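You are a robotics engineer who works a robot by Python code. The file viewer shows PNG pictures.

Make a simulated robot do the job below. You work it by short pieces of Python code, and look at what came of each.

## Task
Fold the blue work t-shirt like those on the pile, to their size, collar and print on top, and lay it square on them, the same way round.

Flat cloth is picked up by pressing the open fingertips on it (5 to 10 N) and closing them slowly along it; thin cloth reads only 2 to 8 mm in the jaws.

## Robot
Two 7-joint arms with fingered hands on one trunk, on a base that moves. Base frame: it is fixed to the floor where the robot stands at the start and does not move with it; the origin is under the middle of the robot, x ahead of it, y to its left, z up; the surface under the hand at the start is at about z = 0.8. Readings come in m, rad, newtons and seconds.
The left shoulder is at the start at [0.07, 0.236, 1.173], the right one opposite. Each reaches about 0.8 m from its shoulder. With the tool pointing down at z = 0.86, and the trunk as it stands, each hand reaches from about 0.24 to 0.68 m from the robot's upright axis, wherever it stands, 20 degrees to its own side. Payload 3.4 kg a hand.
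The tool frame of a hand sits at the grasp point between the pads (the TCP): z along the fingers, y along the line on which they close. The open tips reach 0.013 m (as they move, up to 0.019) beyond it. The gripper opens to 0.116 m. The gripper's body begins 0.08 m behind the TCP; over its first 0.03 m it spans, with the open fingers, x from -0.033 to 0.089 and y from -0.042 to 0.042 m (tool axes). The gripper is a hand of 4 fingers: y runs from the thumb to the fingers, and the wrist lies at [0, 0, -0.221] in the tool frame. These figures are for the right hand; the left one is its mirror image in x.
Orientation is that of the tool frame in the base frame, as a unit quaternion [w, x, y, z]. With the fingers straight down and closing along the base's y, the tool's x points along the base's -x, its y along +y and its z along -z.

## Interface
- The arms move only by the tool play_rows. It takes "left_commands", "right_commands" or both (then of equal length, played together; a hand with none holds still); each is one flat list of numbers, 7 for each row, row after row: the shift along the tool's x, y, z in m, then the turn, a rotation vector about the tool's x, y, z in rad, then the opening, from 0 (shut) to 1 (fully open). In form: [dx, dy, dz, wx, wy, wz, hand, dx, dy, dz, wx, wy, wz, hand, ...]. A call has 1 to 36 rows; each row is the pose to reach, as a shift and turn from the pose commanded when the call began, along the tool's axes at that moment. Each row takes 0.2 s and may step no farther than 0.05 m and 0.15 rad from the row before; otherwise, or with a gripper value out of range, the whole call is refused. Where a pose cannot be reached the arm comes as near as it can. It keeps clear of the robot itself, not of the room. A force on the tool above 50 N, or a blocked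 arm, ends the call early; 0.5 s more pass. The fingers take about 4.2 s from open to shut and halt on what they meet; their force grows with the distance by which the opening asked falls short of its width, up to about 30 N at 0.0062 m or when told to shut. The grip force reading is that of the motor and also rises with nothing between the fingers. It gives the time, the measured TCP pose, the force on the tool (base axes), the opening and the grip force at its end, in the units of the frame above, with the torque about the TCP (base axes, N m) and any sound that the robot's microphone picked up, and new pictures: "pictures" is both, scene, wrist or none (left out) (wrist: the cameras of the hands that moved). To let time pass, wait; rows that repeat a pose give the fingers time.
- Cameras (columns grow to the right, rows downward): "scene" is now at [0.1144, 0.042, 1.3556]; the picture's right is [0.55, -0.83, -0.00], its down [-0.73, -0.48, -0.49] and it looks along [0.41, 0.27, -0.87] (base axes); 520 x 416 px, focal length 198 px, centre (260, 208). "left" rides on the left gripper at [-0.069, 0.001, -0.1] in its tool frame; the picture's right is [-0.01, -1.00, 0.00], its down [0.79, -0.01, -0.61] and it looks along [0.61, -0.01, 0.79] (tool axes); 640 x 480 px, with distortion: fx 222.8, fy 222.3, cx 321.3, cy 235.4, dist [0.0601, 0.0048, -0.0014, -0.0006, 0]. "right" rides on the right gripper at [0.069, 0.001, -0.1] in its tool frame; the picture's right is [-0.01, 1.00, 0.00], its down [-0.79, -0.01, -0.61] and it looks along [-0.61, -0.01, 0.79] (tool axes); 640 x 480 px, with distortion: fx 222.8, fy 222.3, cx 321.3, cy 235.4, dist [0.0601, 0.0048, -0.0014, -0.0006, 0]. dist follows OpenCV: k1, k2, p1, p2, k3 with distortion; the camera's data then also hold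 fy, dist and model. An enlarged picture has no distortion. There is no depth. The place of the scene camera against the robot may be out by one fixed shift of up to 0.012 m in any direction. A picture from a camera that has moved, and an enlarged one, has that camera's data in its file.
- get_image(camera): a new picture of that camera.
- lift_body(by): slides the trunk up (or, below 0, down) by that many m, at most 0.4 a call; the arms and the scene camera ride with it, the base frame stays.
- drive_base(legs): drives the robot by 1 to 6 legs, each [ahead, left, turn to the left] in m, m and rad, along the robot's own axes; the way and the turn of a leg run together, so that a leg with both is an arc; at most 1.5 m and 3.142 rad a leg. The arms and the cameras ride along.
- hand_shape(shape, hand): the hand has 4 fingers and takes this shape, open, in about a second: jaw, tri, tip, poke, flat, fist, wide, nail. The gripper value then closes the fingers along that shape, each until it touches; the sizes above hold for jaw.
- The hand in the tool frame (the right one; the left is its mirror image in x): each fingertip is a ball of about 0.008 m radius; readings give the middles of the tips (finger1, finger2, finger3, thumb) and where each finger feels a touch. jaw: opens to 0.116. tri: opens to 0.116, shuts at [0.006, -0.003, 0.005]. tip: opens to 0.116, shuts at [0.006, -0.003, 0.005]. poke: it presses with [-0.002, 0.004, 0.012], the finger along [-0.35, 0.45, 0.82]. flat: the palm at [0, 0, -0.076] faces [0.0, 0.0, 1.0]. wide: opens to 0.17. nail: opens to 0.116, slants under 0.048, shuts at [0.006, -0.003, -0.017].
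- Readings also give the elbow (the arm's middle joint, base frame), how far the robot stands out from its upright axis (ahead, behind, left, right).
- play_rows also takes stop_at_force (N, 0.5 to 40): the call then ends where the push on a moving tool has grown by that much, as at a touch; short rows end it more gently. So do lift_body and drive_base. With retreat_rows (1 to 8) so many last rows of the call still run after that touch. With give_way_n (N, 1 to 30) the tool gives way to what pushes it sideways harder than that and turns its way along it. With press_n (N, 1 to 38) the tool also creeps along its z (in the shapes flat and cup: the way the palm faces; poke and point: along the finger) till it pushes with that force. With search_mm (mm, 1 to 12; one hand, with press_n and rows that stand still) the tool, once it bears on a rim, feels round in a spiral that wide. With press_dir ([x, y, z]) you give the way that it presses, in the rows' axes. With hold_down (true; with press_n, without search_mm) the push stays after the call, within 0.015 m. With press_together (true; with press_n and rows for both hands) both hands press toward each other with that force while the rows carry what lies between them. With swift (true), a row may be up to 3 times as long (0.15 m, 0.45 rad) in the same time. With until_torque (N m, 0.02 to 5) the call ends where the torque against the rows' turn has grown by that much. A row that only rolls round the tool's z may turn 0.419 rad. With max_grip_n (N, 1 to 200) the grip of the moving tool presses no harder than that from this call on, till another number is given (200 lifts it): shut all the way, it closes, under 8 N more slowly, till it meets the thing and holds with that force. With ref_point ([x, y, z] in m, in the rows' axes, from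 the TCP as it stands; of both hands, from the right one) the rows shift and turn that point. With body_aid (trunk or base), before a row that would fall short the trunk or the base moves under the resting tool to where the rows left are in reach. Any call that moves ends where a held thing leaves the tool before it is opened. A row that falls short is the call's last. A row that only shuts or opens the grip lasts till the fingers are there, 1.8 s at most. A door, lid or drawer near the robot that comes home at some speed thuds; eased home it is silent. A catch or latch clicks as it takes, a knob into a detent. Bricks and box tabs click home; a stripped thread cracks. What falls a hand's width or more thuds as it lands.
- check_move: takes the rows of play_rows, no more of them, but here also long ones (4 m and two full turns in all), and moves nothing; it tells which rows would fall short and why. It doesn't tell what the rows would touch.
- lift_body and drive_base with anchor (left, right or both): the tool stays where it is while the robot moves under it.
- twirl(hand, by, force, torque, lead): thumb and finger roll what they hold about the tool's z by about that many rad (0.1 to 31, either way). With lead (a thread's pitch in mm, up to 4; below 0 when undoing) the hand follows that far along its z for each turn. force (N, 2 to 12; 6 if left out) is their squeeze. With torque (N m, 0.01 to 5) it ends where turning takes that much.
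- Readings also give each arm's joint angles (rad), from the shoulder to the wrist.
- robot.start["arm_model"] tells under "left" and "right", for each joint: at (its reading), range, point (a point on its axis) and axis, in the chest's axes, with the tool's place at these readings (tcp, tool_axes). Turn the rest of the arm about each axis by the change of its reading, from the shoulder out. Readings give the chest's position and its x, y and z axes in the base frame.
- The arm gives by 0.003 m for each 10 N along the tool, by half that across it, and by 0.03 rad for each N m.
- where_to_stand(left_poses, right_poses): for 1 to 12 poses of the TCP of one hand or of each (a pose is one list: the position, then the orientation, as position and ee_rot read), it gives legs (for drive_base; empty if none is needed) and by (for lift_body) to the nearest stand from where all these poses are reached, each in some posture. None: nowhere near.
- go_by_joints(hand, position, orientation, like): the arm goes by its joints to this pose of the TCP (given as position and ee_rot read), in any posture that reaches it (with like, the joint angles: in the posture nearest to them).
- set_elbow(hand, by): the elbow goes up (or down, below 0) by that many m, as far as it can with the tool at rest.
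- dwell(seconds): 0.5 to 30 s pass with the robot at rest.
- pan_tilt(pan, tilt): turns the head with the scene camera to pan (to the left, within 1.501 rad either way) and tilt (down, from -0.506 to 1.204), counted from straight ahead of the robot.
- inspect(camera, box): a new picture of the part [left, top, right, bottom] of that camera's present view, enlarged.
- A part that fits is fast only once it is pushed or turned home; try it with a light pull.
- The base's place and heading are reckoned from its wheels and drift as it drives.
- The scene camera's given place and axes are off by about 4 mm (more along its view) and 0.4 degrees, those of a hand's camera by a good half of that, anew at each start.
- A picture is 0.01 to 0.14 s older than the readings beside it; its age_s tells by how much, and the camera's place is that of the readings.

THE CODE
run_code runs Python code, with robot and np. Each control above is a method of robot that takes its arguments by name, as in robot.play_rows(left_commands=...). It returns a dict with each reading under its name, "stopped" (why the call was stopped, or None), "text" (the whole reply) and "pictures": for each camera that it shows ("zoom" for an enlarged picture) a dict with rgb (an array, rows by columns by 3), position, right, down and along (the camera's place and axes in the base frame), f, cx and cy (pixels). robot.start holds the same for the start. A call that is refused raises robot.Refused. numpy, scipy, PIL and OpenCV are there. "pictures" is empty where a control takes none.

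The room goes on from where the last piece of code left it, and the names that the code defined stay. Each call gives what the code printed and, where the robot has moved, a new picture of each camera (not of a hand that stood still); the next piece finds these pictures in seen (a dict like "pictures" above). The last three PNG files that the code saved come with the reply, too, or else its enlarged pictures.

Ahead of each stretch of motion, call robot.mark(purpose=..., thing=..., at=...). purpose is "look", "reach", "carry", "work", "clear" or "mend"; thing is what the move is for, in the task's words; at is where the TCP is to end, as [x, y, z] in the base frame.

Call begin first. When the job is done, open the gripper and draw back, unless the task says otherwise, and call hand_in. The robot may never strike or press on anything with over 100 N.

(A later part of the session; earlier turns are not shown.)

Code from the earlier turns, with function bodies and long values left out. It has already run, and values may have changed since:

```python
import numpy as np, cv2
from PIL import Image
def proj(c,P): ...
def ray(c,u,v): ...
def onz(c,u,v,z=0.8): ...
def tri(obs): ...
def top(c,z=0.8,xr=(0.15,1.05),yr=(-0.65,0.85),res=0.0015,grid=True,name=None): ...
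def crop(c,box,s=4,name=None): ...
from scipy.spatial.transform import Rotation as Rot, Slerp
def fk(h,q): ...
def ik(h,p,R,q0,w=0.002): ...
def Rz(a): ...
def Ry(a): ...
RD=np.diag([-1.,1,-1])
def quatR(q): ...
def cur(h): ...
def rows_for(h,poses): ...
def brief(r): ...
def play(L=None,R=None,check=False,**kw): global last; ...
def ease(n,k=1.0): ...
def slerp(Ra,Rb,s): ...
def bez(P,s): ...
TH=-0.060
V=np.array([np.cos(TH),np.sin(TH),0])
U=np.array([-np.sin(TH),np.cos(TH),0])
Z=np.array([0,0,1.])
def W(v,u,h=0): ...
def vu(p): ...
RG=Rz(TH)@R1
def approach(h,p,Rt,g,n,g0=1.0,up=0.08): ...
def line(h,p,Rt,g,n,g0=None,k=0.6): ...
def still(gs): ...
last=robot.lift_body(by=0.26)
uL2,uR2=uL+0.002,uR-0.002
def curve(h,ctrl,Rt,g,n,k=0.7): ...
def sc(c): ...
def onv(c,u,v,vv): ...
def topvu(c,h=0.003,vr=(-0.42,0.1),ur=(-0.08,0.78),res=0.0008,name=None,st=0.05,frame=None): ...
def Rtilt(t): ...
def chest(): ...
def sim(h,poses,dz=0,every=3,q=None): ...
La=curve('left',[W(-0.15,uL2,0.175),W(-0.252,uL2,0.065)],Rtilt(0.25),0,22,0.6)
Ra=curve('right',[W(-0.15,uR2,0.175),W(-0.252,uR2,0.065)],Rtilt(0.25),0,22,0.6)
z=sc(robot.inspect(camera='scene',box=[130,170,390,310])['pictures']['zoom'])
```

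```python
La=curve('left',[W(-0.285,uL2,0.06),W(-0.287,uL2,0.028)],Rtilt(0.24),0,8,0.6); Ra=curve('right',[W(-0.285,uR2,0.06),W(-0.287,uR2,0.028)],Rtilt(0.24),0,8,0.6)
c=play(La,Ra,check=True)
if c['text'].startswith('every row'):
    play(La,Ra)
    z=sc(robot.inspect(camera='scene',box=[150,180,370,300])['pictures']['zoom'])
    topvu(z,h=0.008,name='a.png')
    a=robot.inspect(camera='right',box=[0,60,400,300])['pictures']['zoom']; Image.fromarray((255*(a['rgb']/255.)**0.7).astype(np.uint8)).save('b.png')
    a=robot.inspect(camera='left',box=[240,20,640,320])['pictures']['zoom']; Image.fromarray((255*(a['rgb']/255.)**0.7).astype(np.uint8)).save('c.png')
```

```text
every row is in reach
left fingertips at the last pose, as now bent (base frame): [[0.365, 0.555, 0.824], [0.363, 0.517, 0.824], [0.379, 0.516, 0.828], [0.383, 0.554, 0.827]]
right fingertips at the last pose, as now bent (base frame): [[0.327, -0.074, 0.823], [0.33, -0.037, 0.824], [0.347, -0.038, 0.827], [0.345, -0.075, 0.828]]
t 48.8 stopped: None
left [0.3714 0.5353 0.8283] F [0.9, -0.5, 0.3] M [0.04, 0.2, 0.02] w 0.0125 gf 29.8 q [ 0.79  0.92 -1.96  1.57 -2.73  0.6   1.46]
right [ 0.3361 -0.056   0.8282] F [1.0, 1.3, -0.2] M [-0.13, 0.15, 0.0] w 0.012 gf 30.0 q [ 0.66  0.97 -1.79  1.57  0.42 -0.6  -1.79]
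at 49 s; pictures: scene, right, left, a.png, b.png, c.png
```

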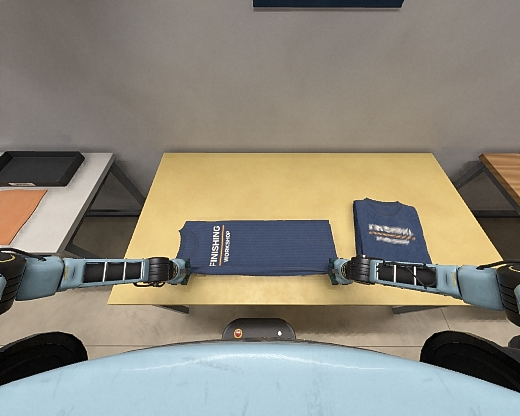

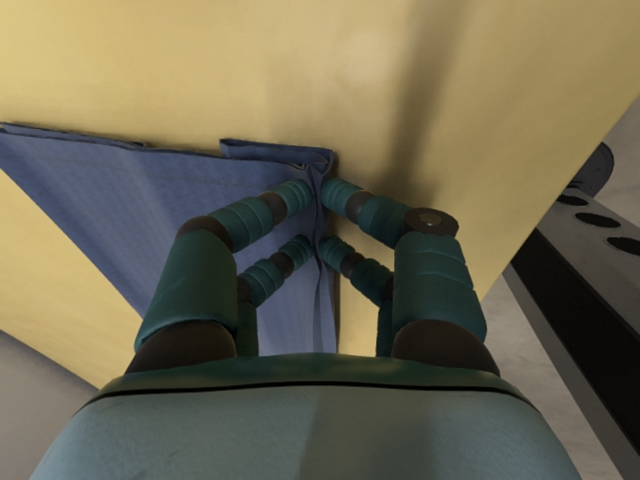

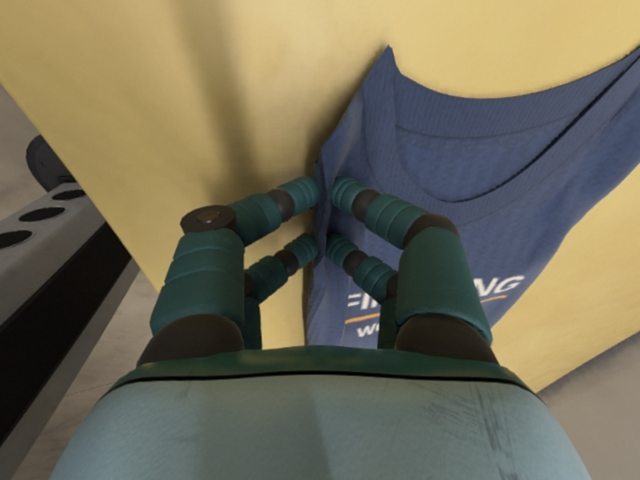

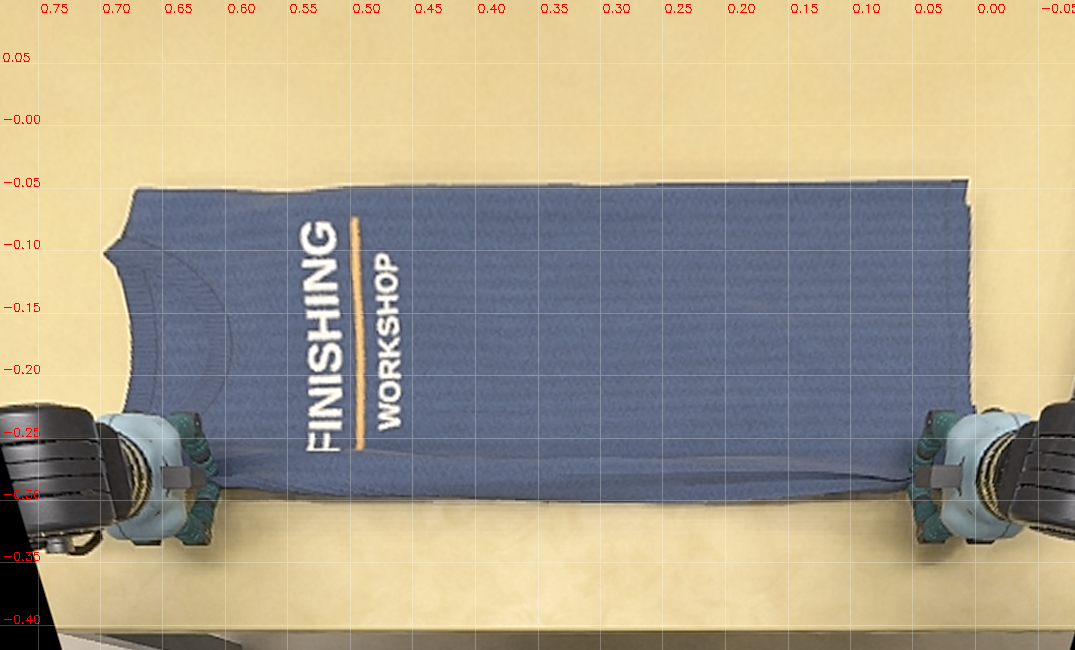

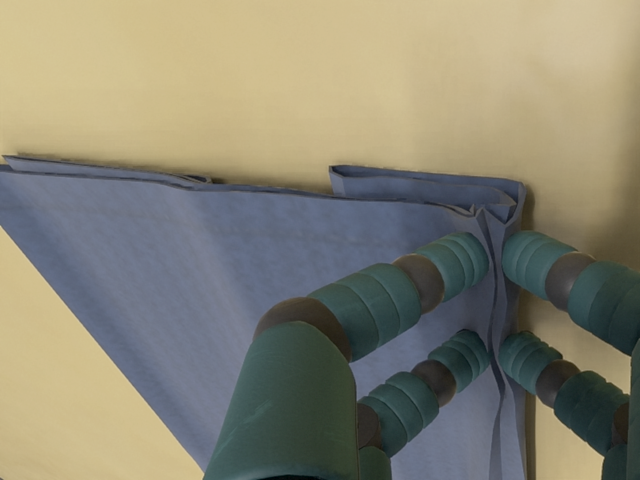

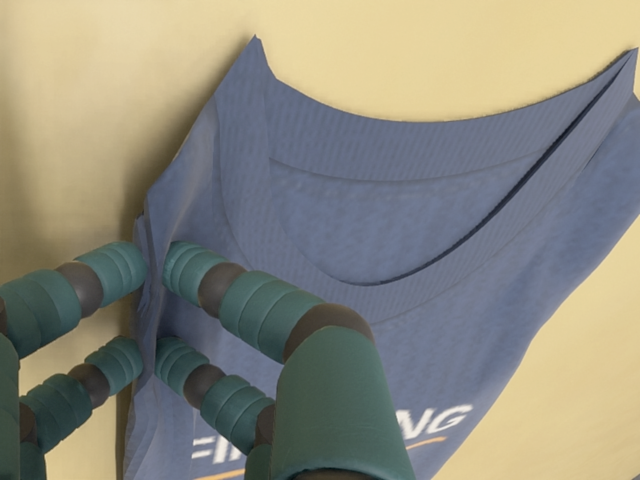

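```python
robot.mark(purpose='clear',thing='blue work t-shirt',at=list(W(-0.31,uR2,0.03)))
def rel(h,u):
    p0,Ra=cur(h); o=[]
    for i,s in enumerate(np.linspace(0,1,8)[1:]):
        o.append((p0+(W(-0.308,u,0.027)-p0)*s**1.5,slerp(Ra,Rtilt(0.17),s),0.33*min(1,(i+1)/6)))
    return o
play(rel('left',uL2),rel('right',uR2))
def look_scene(box=[150,180,370,300],h=0.008,name='a.png',**k):
    z=sc(robot.inspect(camera='scene',box=box)['pictures']['zoom']); topvu(z,h=h,name=name,**k); return z
def zoomb(cam,box,name):
    a=robot.inspect(camera=cam,box=box)['pictures']['zoom']; Image.fromarray((255*(a['rgb']/255.)**0.7).astype(np.uint8)).save(name); return a
z=look_scene(); a=zoomb('right',[120,80,440,320],'b.png'); b=zoomb('left',[200,40,560,310],'c.png')
```

```text
t 50.7 stopped: None
left [0.3504 0.5363 0.8267] F [0.5, 0.2, 0.3] M [-0.01, 0.12, 0.03] w 0.0372 gf 0.1 q [ 0.84  0.92 -2.03  1.6  -2.63  0.61  1.41]
right [ 0.3152 -0.0546  0.8268] F [0.9, 0.4, 0.1] M [-0.07, 0.14, 0.01] w 0.0382 gf 0.1 q [ 0.69  0.98 -1.83  1.59  0.53 -0.62 -1.87]
at 51 s; pictures: scene, right, left, a.png, b.png, c.png
```

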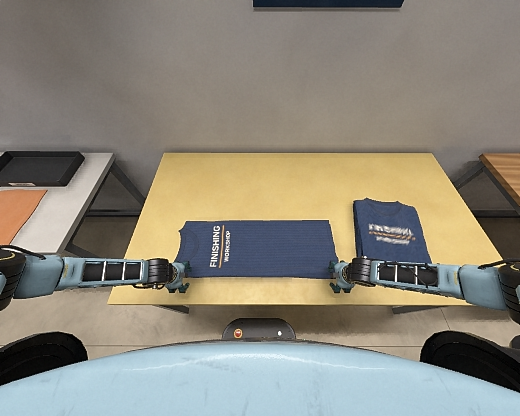

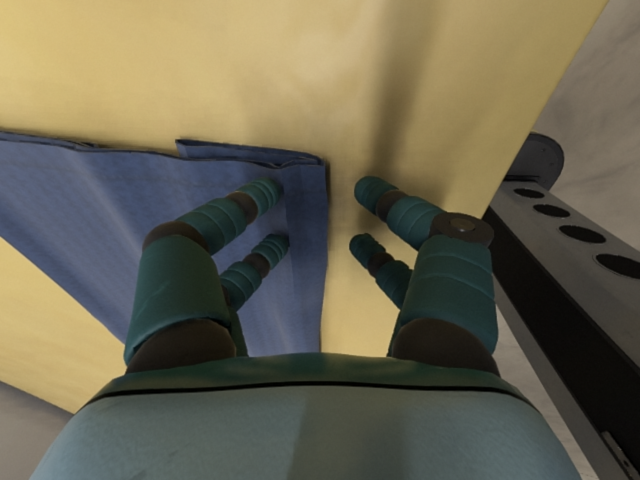

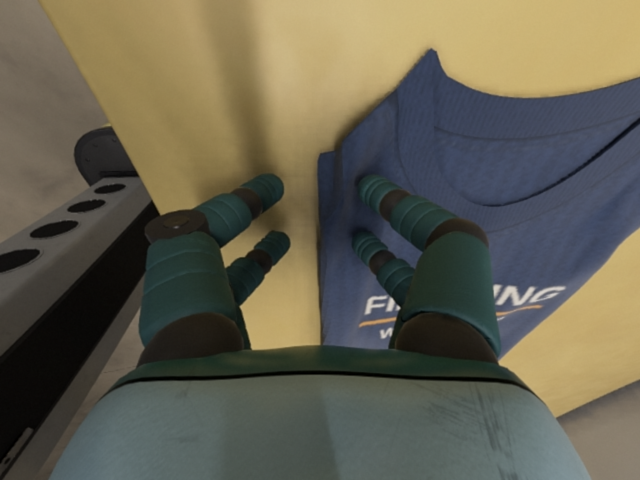

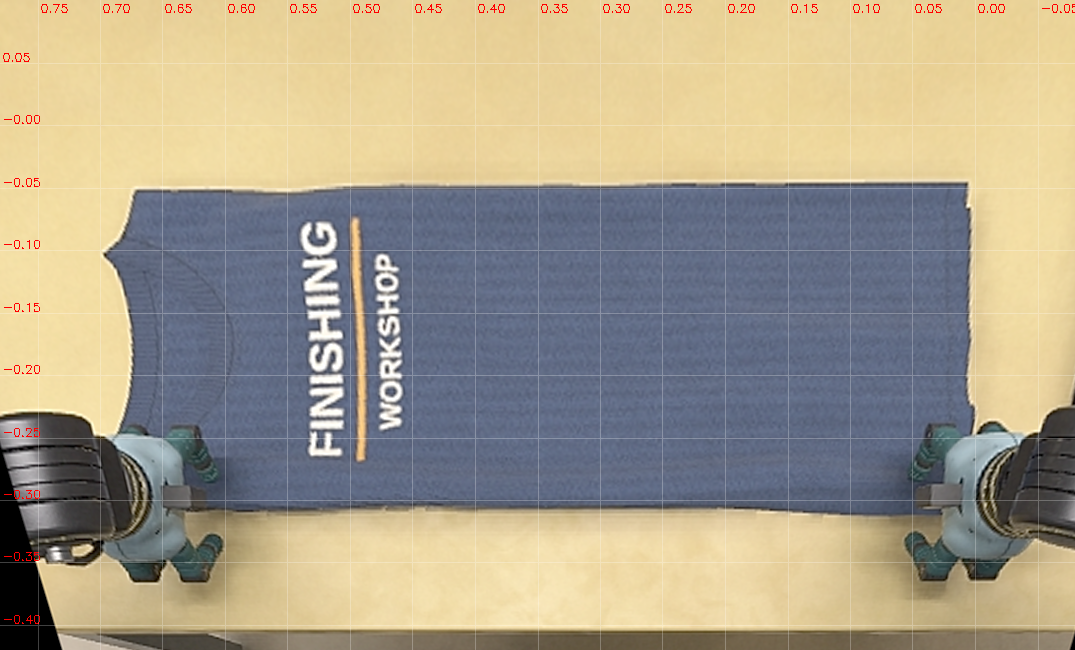

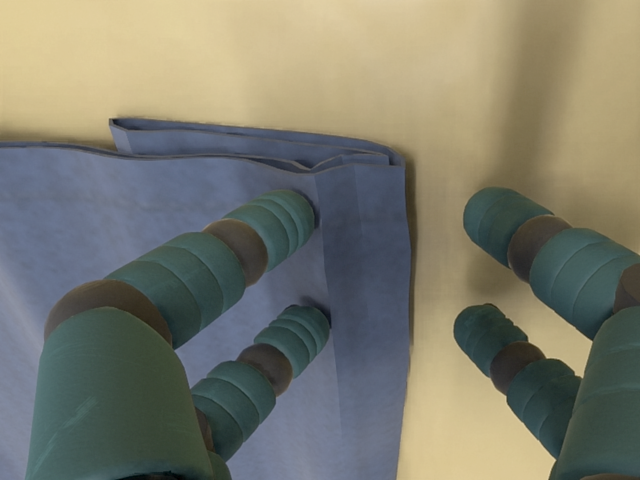

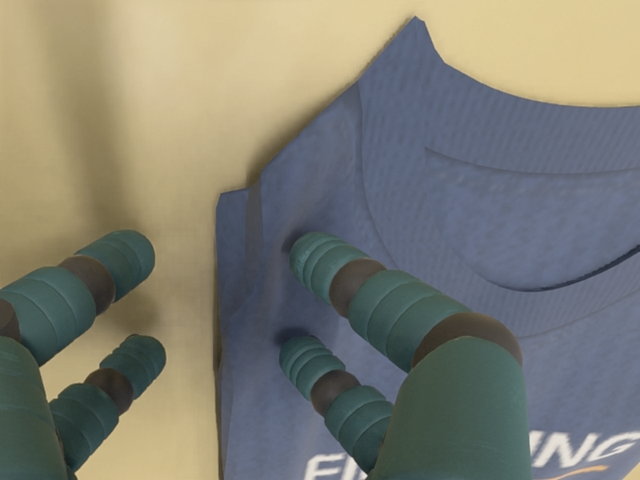

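```python
Lc,Rc=seen['left'],seen['right']
for hh in (0.004,0.01): print('collar tip',vu(onz(Lc,432,49,0.8+hh)),'neck mid',vu(onz(Lc,540,98,0.8+hh)),'hem',vu(onz(Rc,150,152,0.8+hh)),'edge R',vu(onz(Rc,328,200,0.8+hh)),vu(onz(Rc,321,345,0.8+hh)),'edge L',vu(onz(Lc,320,340,0.8+hh)))
RA=Rz(TH)@RD; RB=Rz(TH+np.pi)@RD
cp,cR=chest()
for h,v in (('left',-0.278),('right',-0.078)):
    for nm,Rt in (('A',RA),('B',RB)):
        La=approach(h,W(v,0.34,0.30),Rt,0.45,24,g0=0.33,up=0.0)
        print(nm); q=sim(h,La,0,every=30)
        q=sim(h,[(W(v,0.34,0.015),Rt,0)],-0.26,q=q)
```

```text
collar tip [-0.2541  0.6989  0.004 ] neck mid [-0.1873  0.6778  0.004 ] hem [-0.2003  0.0102  0.004 ] edge R [-0.3078  0.032   0.004 ] [-0.3024  0.2122  0.004 ] edge L [-0.3039  0.4605  0.004 ]
collar tip [-0.2575  0.6988  0.01  ] neck mid [-0.194   0.6787  0.01  ] hem [-0.2064  0.008   0.01  ] edge R [-0.3086  0.0287  0.01  ] [-0.3035  0.2     0.01  ] edge L [-0.3049  0.4721  0.01  ]
A
left 0 [ 0.88  0.94 -2.04  1.66 -2.6   0.64  1.37] 0.0
left 23 [ 1.47  0.33 -1.83  1.91 -1.76  1.33  0.04] 0.0
left 0 [ 1.43  0.32 -1.87  1.88 -1.81  1.29  0.04] 0.0
B
left 0 [ 0.86  0.94 -2.02  1.66 -2.61  0.65  1.42] 0.0
left 23 [ 0.81  0.3  -1.22  1.91 -2.24  1.85  2.95] 0.0
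left 0 [ 0.78  0.31 -1.26  1.88 -2.28  1.79  2.93] 0.0
A
right 0 [ 0.72  0.99 -1.81  1.64  0.57 -0.68 -1.86] 0.0
right 23 [ 1.21 -0.01 -1.3   0.87  1.12 -1.54 -0.73] 0.0
right 0 [ 1.18 -0.04 -1.32  0.81  1.1  -1.49 -0.75] 0.0
B
right 0 [ 0.73  0.99 -1.83  1.64  0.57 -0.67 -1.92] 0.0
right 23 [ 1.93 -0.04 -2.45  1.55  1.57 -0.64 -2.95] 0.0863
right 0 [ 1.88 -0.08 -2.51  1.51  1.57 -0.58 -2.95] 0.0839
at 51 s; pictures: none, as the robot has not moved
```

```python
uM=0.343; vL,vR=-0.275,-0.078
def hop(h,p,Rt,g0,g,n):
    p0,Ra=cur(h)
    return [(bez([p0,p0+Z*0.16,p*[1,1,0]+[0,0,p[2]-0.02],p],s),slerp(Ra,Rt,np.clip((s-0.05)/0.95,0,1)),g0+(g-g0)*np.clip((s-0.15)/0.6,0,1)) for s in ease(n,0.6)]
for nm,Rl in (('B',RB),('A',RA)):
    La=hop('left',W(vL,uM,0.305),Rl,0.33,0.45,20); Ra=hop('right',W(vR,uM,0.305),RA,0.33,0.45,20)
    print(nm); play(La,Ra,check=True)
```

```text
B
every row is in reach
left fingertips at the last pose, as now bent (base frame): [[0.345, 0.225, 1.101], [0.383, 0.223, 1.101], [0.386, 0.277, 1.101], [0.349, 0.279, 1.1]]
right fingertips at the last pose, as now bent (base frame): [[0.546, 0.266, 1.099], [0.584, 0.263, 1.1], [0.58, 0.21, 1.099], [0.544, 0.212, 1.099]]
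A
every row is in reach
left fingertips at the last pose, as now bent (base frame): [[0.386, 0.277, 1.1], [0.348, 0.279, 1.1], [0.345, 0.225, 1.101], [0.382, 0.223, 1.101]]
right fingertips at the last pose, as now bent (base frame): [[0.546, 0.266, 1.099], [0.584, 0.263, 1.1], [0.58, 0.21, 1.099], [0.544, 0.212, 1.099]]
at 51 s; pictures: scene
```

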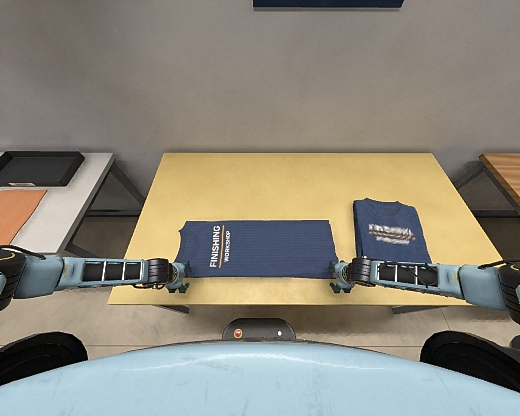

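```python
def chestsim(h,flip,q,tr=0.2):
    s=1 if h=='right' else -1
    Rb=Rz(np.pi)@RD if flip else RD
    keys=[((0.45,0.0,0.815-1.173),0,0),((0.45,0,0.995-1.173),0,0),((0.45,0,1.225-1.173-tr),-np.pi/4,0),((0.48,0,1.225-1.173-tr),-np.pi/2,0.1),((0.68,0,1.21-1.173-tr),-np.pi/2,0.5),((0.52,0,1.05-1.173-tr),-np.pi/2,0.35),((0.38,0,0.87-1.173-tr),-np.pi/2,0.22)]
    prev=keys[0]
    for k in keys:
        for t in np.linspace(0,1,6)[1:]:
            c=np.array(prev[0])*(1-t)+np.array(k[0])*t; yaw=prev[1]*(1-t)+k[1]*t; tl=prev[2]*(1-t)+k[2]*t
            p=c+Rz(yaw)@[s*0.099,0,0]; R=Ry(-tl)@Rz(yaw)@Rb
            q,e=ik(h,p,R,q)
        print(h,flip,k,q.round(2),round(e,4),fk(h,q)[2][3].round(2)); prev=k
chestsim('left',False,np.array([1.43,0.32,-1.87,1.88,-1.81,1.29,0.04]))
chestsim('left',True,np.array([0.78,0.31,-1.26,1.88,-2.28,1.79,2.93]))
chestsim('right',False,np.array([1.18,-0.04,-1.32,0.81,1.1,-1.49,-0.75]))
```

```text
left False ((0.45, 0.0, -0.3580000000000001), 0, 0) [ 1.43  0.3  -1.87  1.85 -1.8   1.29  0.03] 0.0 [ 0.33  0.29 -0.05]
left False ((0.45, 0, -0.17800000000000005), 0, 0) [ 1.71  0.36 -1.56  1.95 -1.43  1.58  0.02] 0.0 [0.33 0.3  0.04]
left False ((0.45, 0, -0.14799999999999996), -0.7853981633974483, 0) [ 1.71  0.59 -1.48  2.   -1.4   1.68 -0.94] 0.0 [0.31 0.36 0.04]
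left False ((0.48, 0, -0.14799999999999996), -1.5707963267948966, 0.1) [ 1.69  0.59 -1.5   1.72 -1.54  1.65 -2.  ] 0.0 [0.31 0.36 0.03]
left False ((0.68, 0, -0.1630000000000001), -1.5707963267948966, 0.5) [ 1.64  0.3  -1.59  1.07 -1.87  1.25 -2.32] 0.0 [0.34 0.29 0.02]
left False ((0.52, 0, -0.323), -1.5707963267948966, 0.35) [ 1.42  0.58 -1.75  1.74 -2.08  1.22 -1.85] 0.0 [ 0.31  0.36 -0.04]
left False ((0.38, 0, -0.5030000000000001), -1.5707963267948966, 0.22) [ 1.07  0.54 -1.96  1.75 -2.43  1.06 -1.56] 0.0 [ 0.28  0.35 -0.13]
left True ((0.45, 0.0, -0.3580000000000001), 0, 0) [ 0.79  0.3  -1.25  1.85 -2.28  1.78  2.92] 0.0 [ 0.26  0.29 -0.18]
left True ((0.45, 0, -0.17800000000000005), 0, 0) [ 1.21  0.29 -1.11  1.9  -1.76  1.96  2.95] 0.0317 [ 0.32  0.29 -0.08]
left True ((0.45, 0, -0.14799999999999996), -0.7853981633974483, 0) [ 1.36  0.51 -1.12  2.   -1.6   1.96  2.23] 0.0 [ 0.31  0.35 -0.04]
left True ((0.48, 0, -0.14799999999999996), -1.5707963267948966, 0.1) [ 1.42  0.53 -1.18  1.72 -1.75  1.86  1.12] 0.0 [ 0.31  0.35 -0.02]
left True ((0.68, 0, -0.1630000000000001), -1.5707963267948966, 0.5) [ 1.48  0.28 -1.3   1.07 -2.11  1.38  0.76] 0.0 [ 0.34  0.28 -0.02]
left True ((0.52, 0, -0.323), -1.5707963267948966, 0.35) [ 1.16  0.59 -1.44  1.74 -2.24  1.39  1.17] 0.0 [ 0.29  0.36 -0.09]
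left True ((0.38, 0, -0.5030000000000001), -1.5707963267948966, 0.22) [ 0.82  0.6  -1.66  1.75 -2.54  1.18  1.4 ] 0.0 [ 0.24  0.36 -0.17]
right False ((0.45, 0.0, -0.3580000000000001), 0, 0) [ 1.18 -0.04 -1.31  0.79  1.11 -1.48 -0.77] 0.0 [ 0.32 -0.2  -0.1 ]
right False ((0.45, 0, -0.17800000000000005), 0, 0) [ 1.45  0.   -1.17  0.95  1.23 -1.82 -0.69] 0.0 [ 0.34 -0.21 -0.02]
right False ((0.45, 0, -0.14799999999999996), -0.7853981633974483, 0) [ 1.39  0.27 -1.08  1.34  1.28 -1.96  0.18] 0.0 [ 0.34 -0.29 -0.03]
right False ((0.48, 0, -0.14799999999999996), -1.5707963267948966, 0.1) [ 1.32  0.47 -1.05  1.72  1.29 -1.96  1.1 ] 0.0 [ 0.32 -0.34 -0.05]
right False ((0.68, 0, -0.1630000000000001), -1.5707963267948966, 0.5) [ 1.42  0.25 -1.18  1.06  0.93 -1.43  0.73] 0.0 [ 0.34 -0.28 -0.03]
right False ((0.52, 0, -0.323), -1.5707963267948966, 0.35) [ 1.05  0.56 -1.31  1.73  0.83 -1.46  1.12] 0.0 [ 0.28 -0.36 -0.12]
right False ((0.38, 0, -0.5030000000000001), -1.5707963267948966, 0.22) [ 0.71  0.59 -1.53  1.75  0.55 -1.23  1.33] 0.0 [ 0.23 -0.37 -0.18]
at 51 s; pictures: none, as the robot has not moved
```

```python
S=sc(seen['scene'])
for px,u0 in (((135.5,158.5),uL2),((383.8,159),uR2)):
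    for vv in (-0.025,-0.04): p=vu(onv(S,*px,vv)); print(p,p[1]-u0,p[2]-0.262)
```

```text
[-0.025   0.7253  0.3708] 0.09727732295259828 0.10884910115494262
[-0.04    0.7127  0.385 ] 0.08466260310903362 0.12304856548584531
[-0.025  -0.0685  0.37  ] -0.10447984816275246 0.10803653596462026
[-0.04   -0.056   0.3843] -0.09199512679010069 0.12226169446619761
at 51 s; pictures: none, as the robot has not moved
```

```python
robot.mark(purpose='reach',thing='blue work t-shirt, both edges at mid-length',at=list(W(vR,uM,0.02)))
La=hop('left',W(vL,uM,0.305),RB,0.33,0.45,20); Ra=hop('right',W(vR,uM,0.305),RA,0.33,0.45,20)
play(La,Ra,pictures='both')
P5=last['pictures']
if last['stopped'] is None:
    last=robot.lift_body(by=-0.26); brief(last)
Lc=robot.get_image(camera='left')['pictures']['left']; Rc=robot.get_image(camera='right')['pictures']['right']
topvu(P5['left'],h=0.008,name='a.png')
topvu(Lc,h=0.008,vr=(-0.36,-0.16),ur=(0.2,0.5),res=0.0004,name='b.png')
topvu(Rc,h=0.008,vr=(-0.18,0.02),ur=(0.2,0.5),res=0.0004,name='c.png')
print(vu(cur('left')[0]),vu(cur('right')[0]))
```

```text
t 56.3 stopped: None
left [0.3661 0.2513 1.1063] F [-0.2, 0.4, -0.3] M [-0.04, 0.01, 0.03] w 0.0517 gf 0.1 q [ 0.94  0.34 -1.32  1.94 -2.13  1.78  3.02]
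right [0.5637 0.2376 1.104 ] F [0.4, -0.3, -0.5] M [0.05, 0.07, -0.01] w 0.0517 gf 0.2 q [ 1.2  -0.   -1.27  0.91  1.1  -1.57 -0.7 ]
t 60.0 stopped: None
left [0.3657 0.2512 0.8468] F [-0.7, 0.1, 0.6] M [0.02, -0.06, 0.03] w 0.0517 gf 0.1 q [ 0.92  0.34 -1.31  1.94 -2.14  1.79  3.01]
right [0.5634 0.238  0.8448] F [0.3, 0.0, 0.6] M [-0.01, 0.04, 0.01] w 0.0517 gf 0.0 q [ 1.21 -0.   -1.29  0.91  1.12 -1.56 -0.7 ]
[-0.2754  0.3443  0.0468] [-0.0773  0.343   0.0448]
at 60 s; pictures: scene, right, left, a.png, b.png, c.png
```

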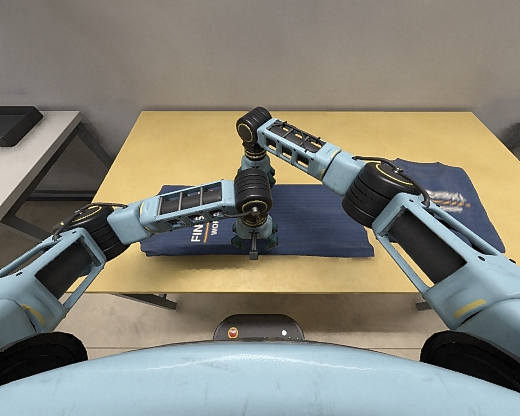

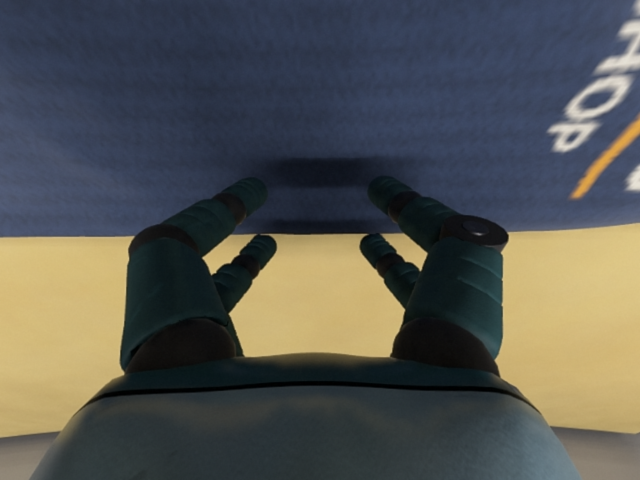

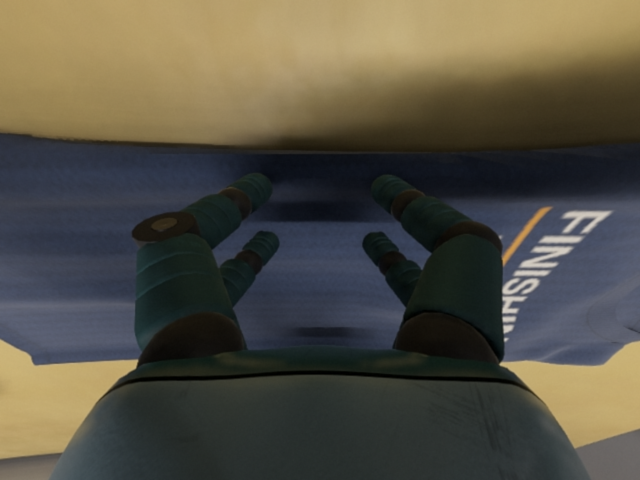

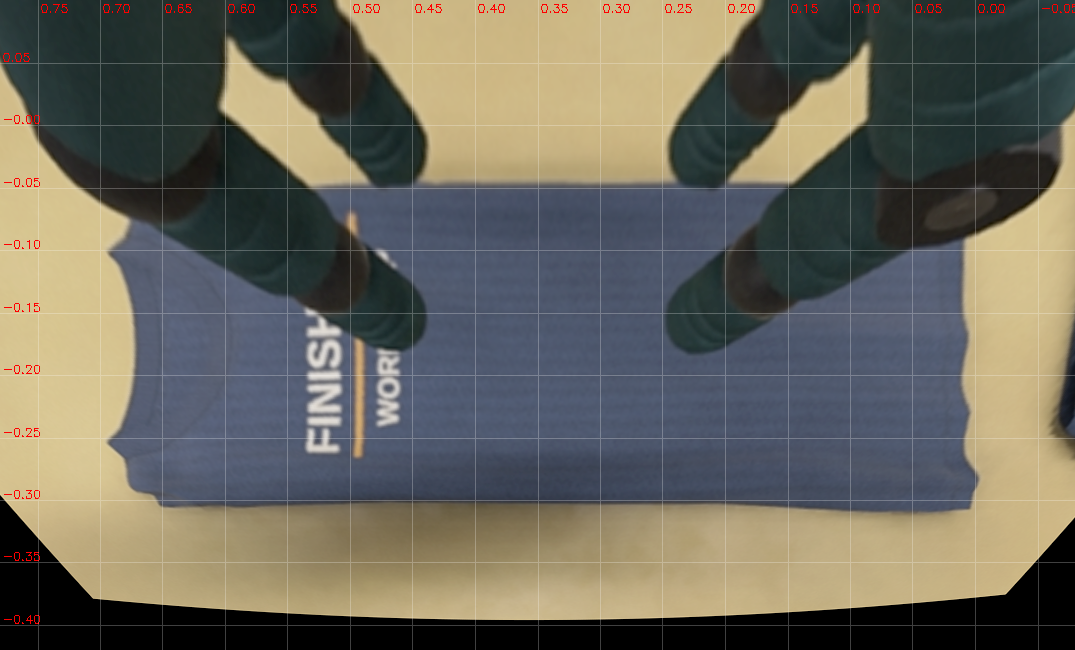

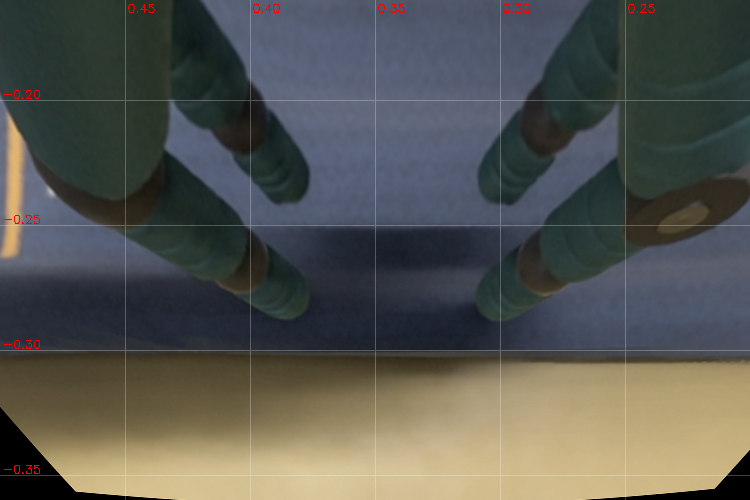

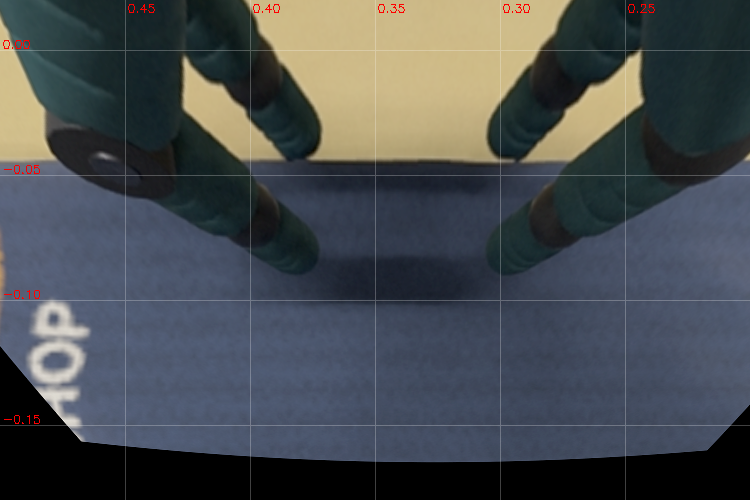

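```python
uM=0.341; vL,vR=-0.271,-0.076
print(Rot.from_matrix(cur('left')[1]@RB.T).as_rotvec(),Rot.from_matrix(cur('right')[1]@RA.T).as_rotvec())
RBl=Rz(-0.02)@RB
play(line('left',W(vL,uM,0.025),RBl,0.45,3),line('right',W(vR,uM,0.025),RA,0.45,3))
last=robot.play_rows(left_commands=still([0.45]*6),right_commands=still([0.45]*6),press_n=8); brief(last)
print(vu(cur('left')[0]),vu(cur('right')[0]))
```

```text
[-0.0021 -0.0019 -0.004 ] [-0.0019  0.0021 -0.004 ]
t 61.1 stopped: None
left [0.3694 0.2474 0.8241] F [-1.0, 0.5, 0.6] M [-0.03, -0.12, 0.03] w 0.0517 gf 0.0 q [ 0.9   0.33 -1.34  1.88 -2.18  1.74  2.97]
right [0.564  0.2355 0.8241] F [0.3, 0.1, 1.0] M [0.01, 0.04, 0.0] w 0.0517 gf 0.0 q [ 1.18 -0.01 -1.3   0.86  1.1  -1.52 -0.73]
t 62.7 stopped: None
left [0.3691 0.2475 0.8174] F [-0.2, 0.6, 8.7] M [-0.03, 0.19, 0.04] w 0.052 gf 0.1 q [ 0.9   0.33 -1.35  1.87 -2.19  1.72  2.96]
right [0.5635 0.2357 0.8162] F [0.8, 0.0, 4.8] M [0.07, 0.07, 0.04] w 0.052 gf 0.0 q [ 1.17 -0.02 -1.31  0.84  1.1  -1.5  -0.75]
[-0.2718  0.3408  0.0174] [-0.0771  0.3407  0.0162]
at 63 s; pictures: scene, right, left
```

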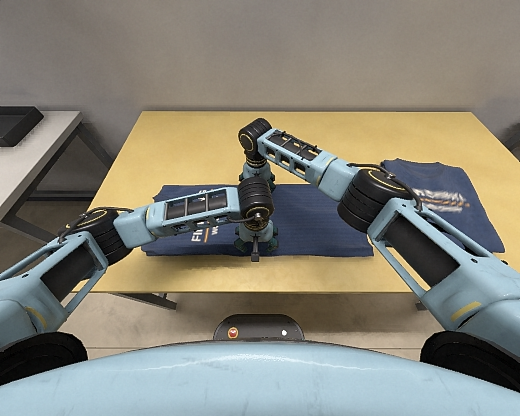

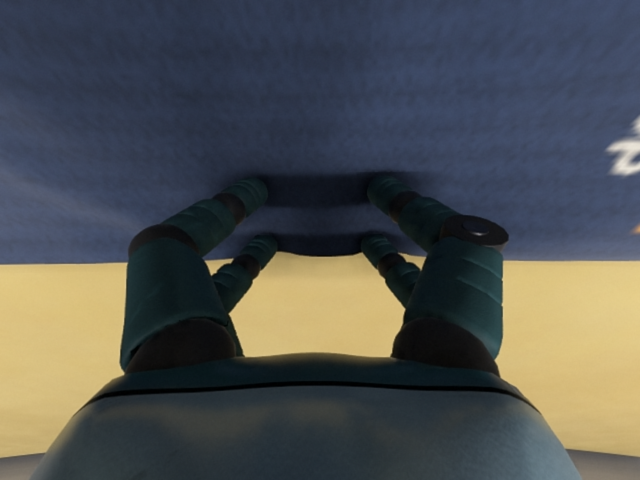

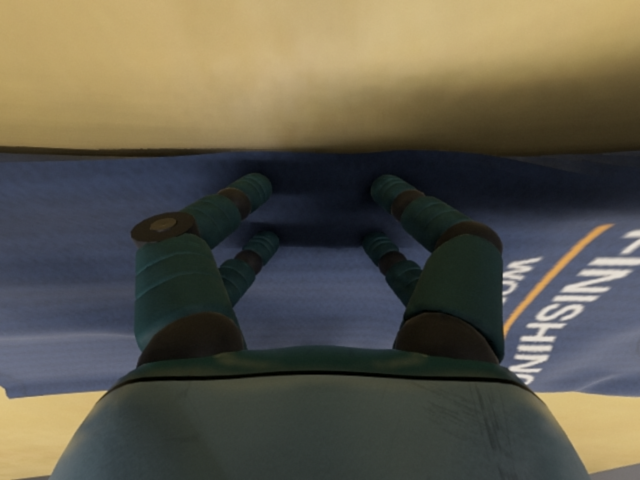

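```python
gs=[0.45]*3+list(np.linspace(0.45,0,15)[1:])+[0,0,0]
last=robot.play_rows(left_commands=still(gs),right_commands=still(gs),press_n=8); brief(last)
print(vu(cur('left')[0]),vu(cur('right')[0]))
print(last['left_fingertips'],last['right_fingertips'])
a=zoomb('left',[230,110,410,245],'a.png'); b=zoomb('right',[230,160,410,295],'b.png')
```

```text
t 70.6 stopped: None
left [0.3693 0.2472 0.8157] F [0.5, 0.8, 7.6] M [-0.08, 0.02, 0.02] w 0.0159 gf 29.9 q [ 0.89  0.33 -1.35  1.86 -2.19  1.72  2.96]
right [0.5634 0.2352 0.8136] F [0.9, -1.2, 7.9] M [-0.02, 0.17, 0.04] w 0.0156 gf 29.5 q [ 1.17 -0.03 -1.31  0.82  1.09 -1.49 -0.75]
[-0.2716  0.3405  0.0157] [-0.0771  0.3402  0.0136]
[[-0.0196, 0.0074, 0.0006], [0.0193, 0.0087, 0.0015], [0.0193, -0.0103, 0.0023], [-0.0179, -0.0115, 0.002]] [[0.0195, 0.0091, 0.0018], [-0.0179, 0.0092, 0.0021], [-0.0192, -0.0093, 0.0019], [0.0194, -0.0113, 0.0019]]
at 71 s; pictures: scene, right, left, a.png, b.png
```

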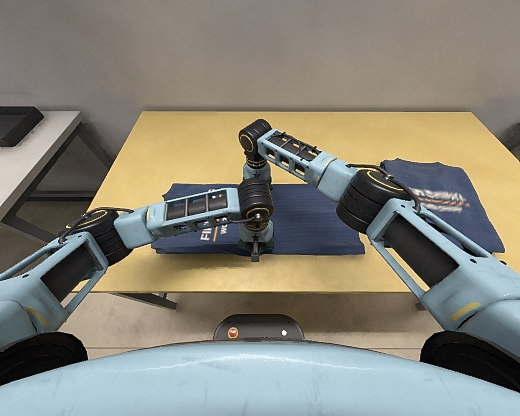

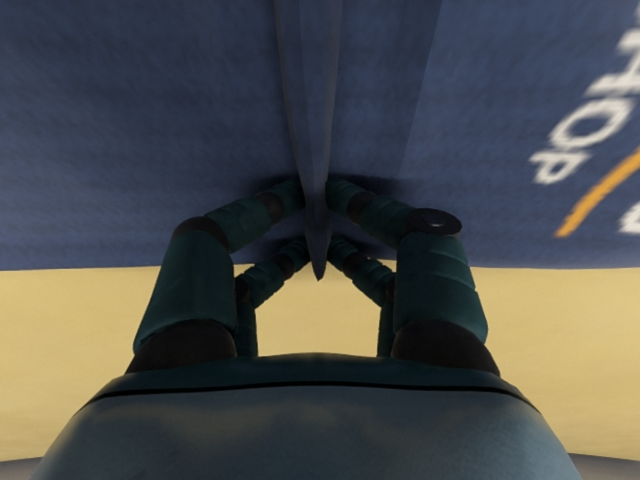

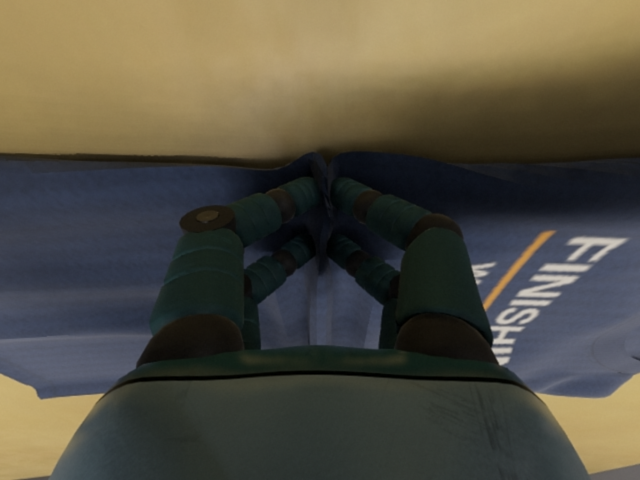

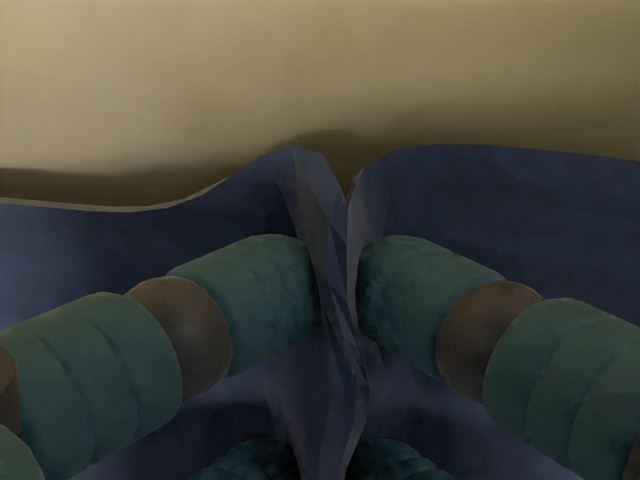

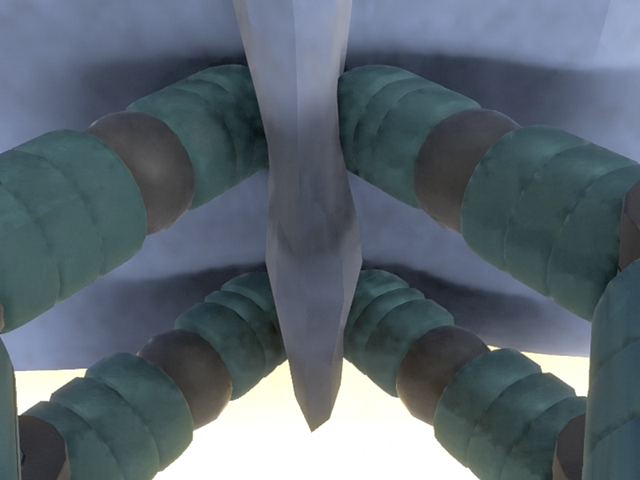

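```python
robot.mark(purpose='work',thing='blue work t-shirt: lift at mid-length to fold it in half',at=list(W(vR,uM,0.41)))
last=robot.lift_body(by=0.13); brief(last)
Lc=robot.get_image(camera='left')['pictures']['left']
a=zoomb('left',[120,40,520,340],'a.png')
```

```text
t 72.7 stopped: None
left [0.3701 0.2479 0.9421] F [-0.9, 0.3, -0.7] M [-0.03, -0.16, 0.03] w 0.0156 gf 29.9 q [ 0.89  0.33 -1.35  1.86 -2.2   1.71  2.96]
right [0.5636 0.2357 0.9399] F [0.2, -0.4, -0.6] M [0.05, 0.06, 0.01] w 0.0156 gf 29.9 q [ 1.16 -0.03 -1.31  0.83  1.09 -1.48 -0.75]
at 73 s; pictures: scene, right, left, a.png
```

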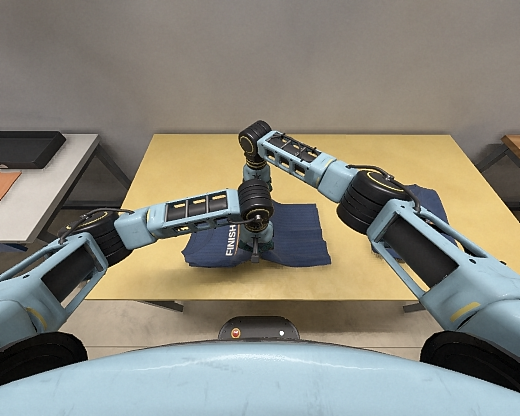

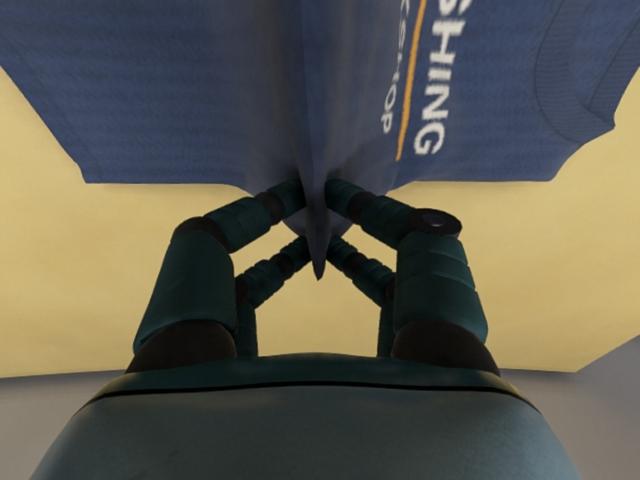

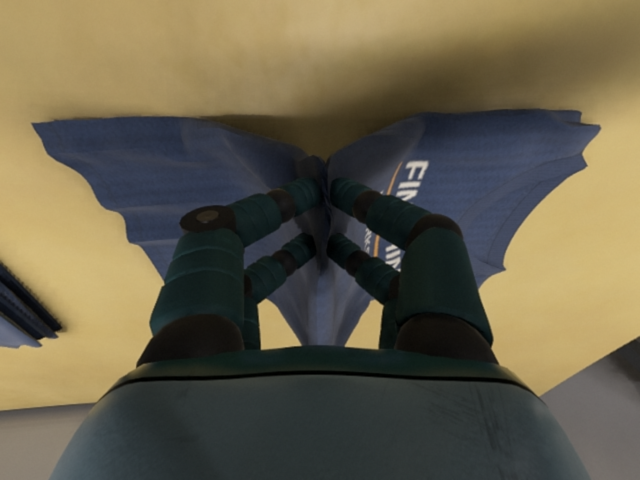

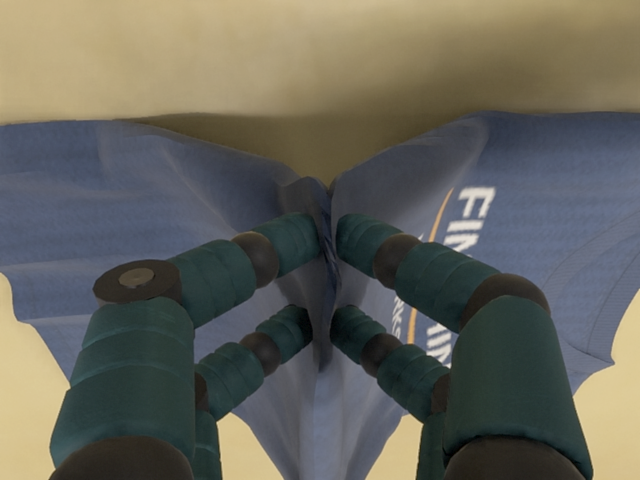

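```python
last=robot.lift_body(by=0.13); brief(last)
pL0,RL0=cur('left'); pR0,RR0=cur('right')
c0=0.5*(pL0+pR0); half=0.5*np.linalg.norm((pR0-pL0)[:2])+0.001
print(vu(c0),half)
def pair(c,psi,tilt):
    Rw=Rz(psi)@Rot.from_rotvec(V*tilt).as_matrix()
    return (c-Rz(psi)@V*half,Rw@RBl),(c+Rz(psi)@V*half,Rw@RA)
print(pair(c0,-np.pi/2,0.5)[0][1][:,2])
rb=np.array([last['robot x, y, heading'][0],last['robot x, y, heading'][1],0])
cE=rb+V*0.685+Z*1.205
N=32; La=[];Ra=[]
def sm(x): x=np.clip(x,0,1); return x*x*(3-2*x)
for i in range(1,N+1):
    t=i/N
    c=c0.copy(); c[2]=c0[2]+(cE[2]-c0[2])*sm(t/0.45)
    c[:2]=c0[:2]+(cE-c0)[:2]*sm((t-0.4)/0.6)
    psi=-np.pi/2*sm((t-0.08)/0.85); tl=0.5*sm((t-0.4)/0.6)
    l,r_=pair(c,psi,tl); La.append((*l,0)); Ra.append((*r_,0))
c=play(La,Ra,check=True)
```

```text
t 75.6 stopped: None
left [0.3707 0.2483 1.0717] F [-0.3, 0.8, -0.4] M [-0.1, -0.06, 0.0] w 0.0156 gf 29.8 q [ 0.89  0.33 -1.36  1.86 -2.2   1.71  2.96]
right [0.5646 0.2357 1.0696] F [0.2, -0.1, -0.7] M [0.0, 0.07, 0.0] w 0.0156 gf 29.9 q [ 1.16 -0.03 -1.3   0.83  1.08 -1.49 -0.75]
[-0.1731  0.3412  0.2707] 0.09815447750875922
[ 0.4786 -0.0287 -0.8776]
every row is in reach
left fingertips at the last pose, as now bent (base frame): [[0.699, 0.34, 1.202], [0.695, 0.302, 1.199], [0.711, 0.301, 1.209], [0.715, 0.337, 1.209]]
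right fingertips at the last pose, as now bent (base frame): [[0.702, 0.142, 1.209], [0.699, 0.105, 1.209], [0.684, 0.106, 1.2], [0.684, 0.144, 1.199]]
at 76 s; pictures: scene, right, left
```

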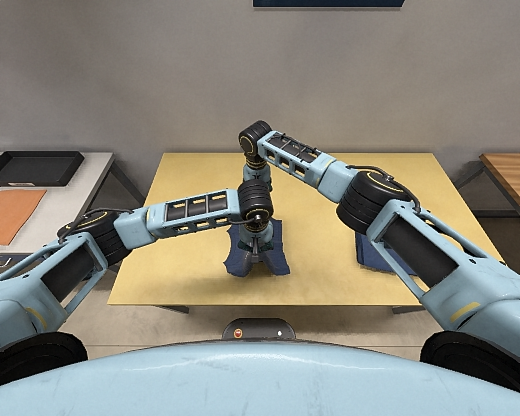

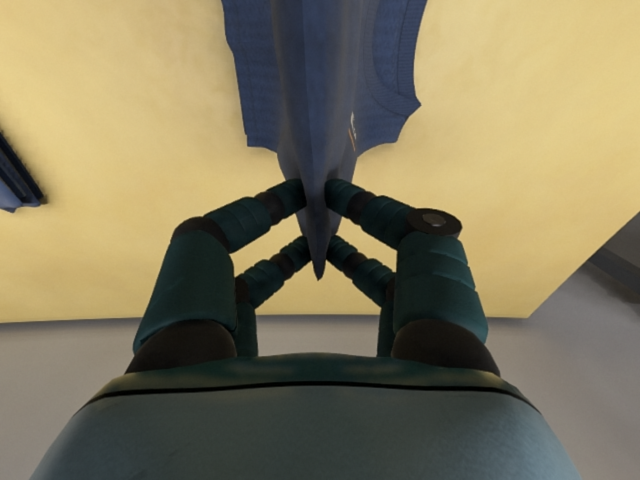

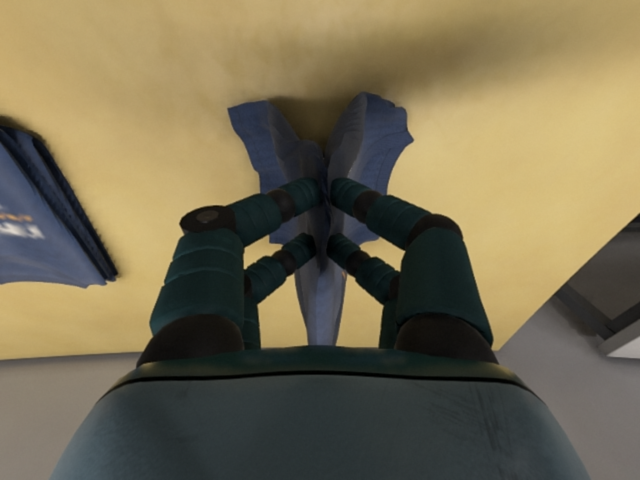

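```python
robot.mark(purpose='carry',thing='folded blue work t-shirt to the pile',at=[0.33,-0.41,0.87])
play(La,Ra)
z=sc(robot.inspect(camera='scene',box=[190,110,330,260])['pictures']['zoom'])
Image.fromarray((255*(z['rgb']/255.)**0.7).astype(np.uint8)).resize((1040,832),Image.LANCZOS).save('z.png')
```

```text
t 83.8 stopped: None
left [0.7029 0.32   1.2053] F [0.5, -0.8, -0.9] M [0.03, 0.15, 0.08] w 0.0148 gf 29.9 q [ 1.46  0.3  -1.48  1.09 -2.07  1.23  0.83]
right [0.6919 0.1238 1.2052] F [0.9, 1.7, -0.3] M [-0.21, 0.19, 0.02] w 0.0146 gf 29.8 q [ 1.21  0.25 -1.03  1.11  0.72 -1.4   0.71]
at 84 s; pictures: scene, right, left, z.png
```

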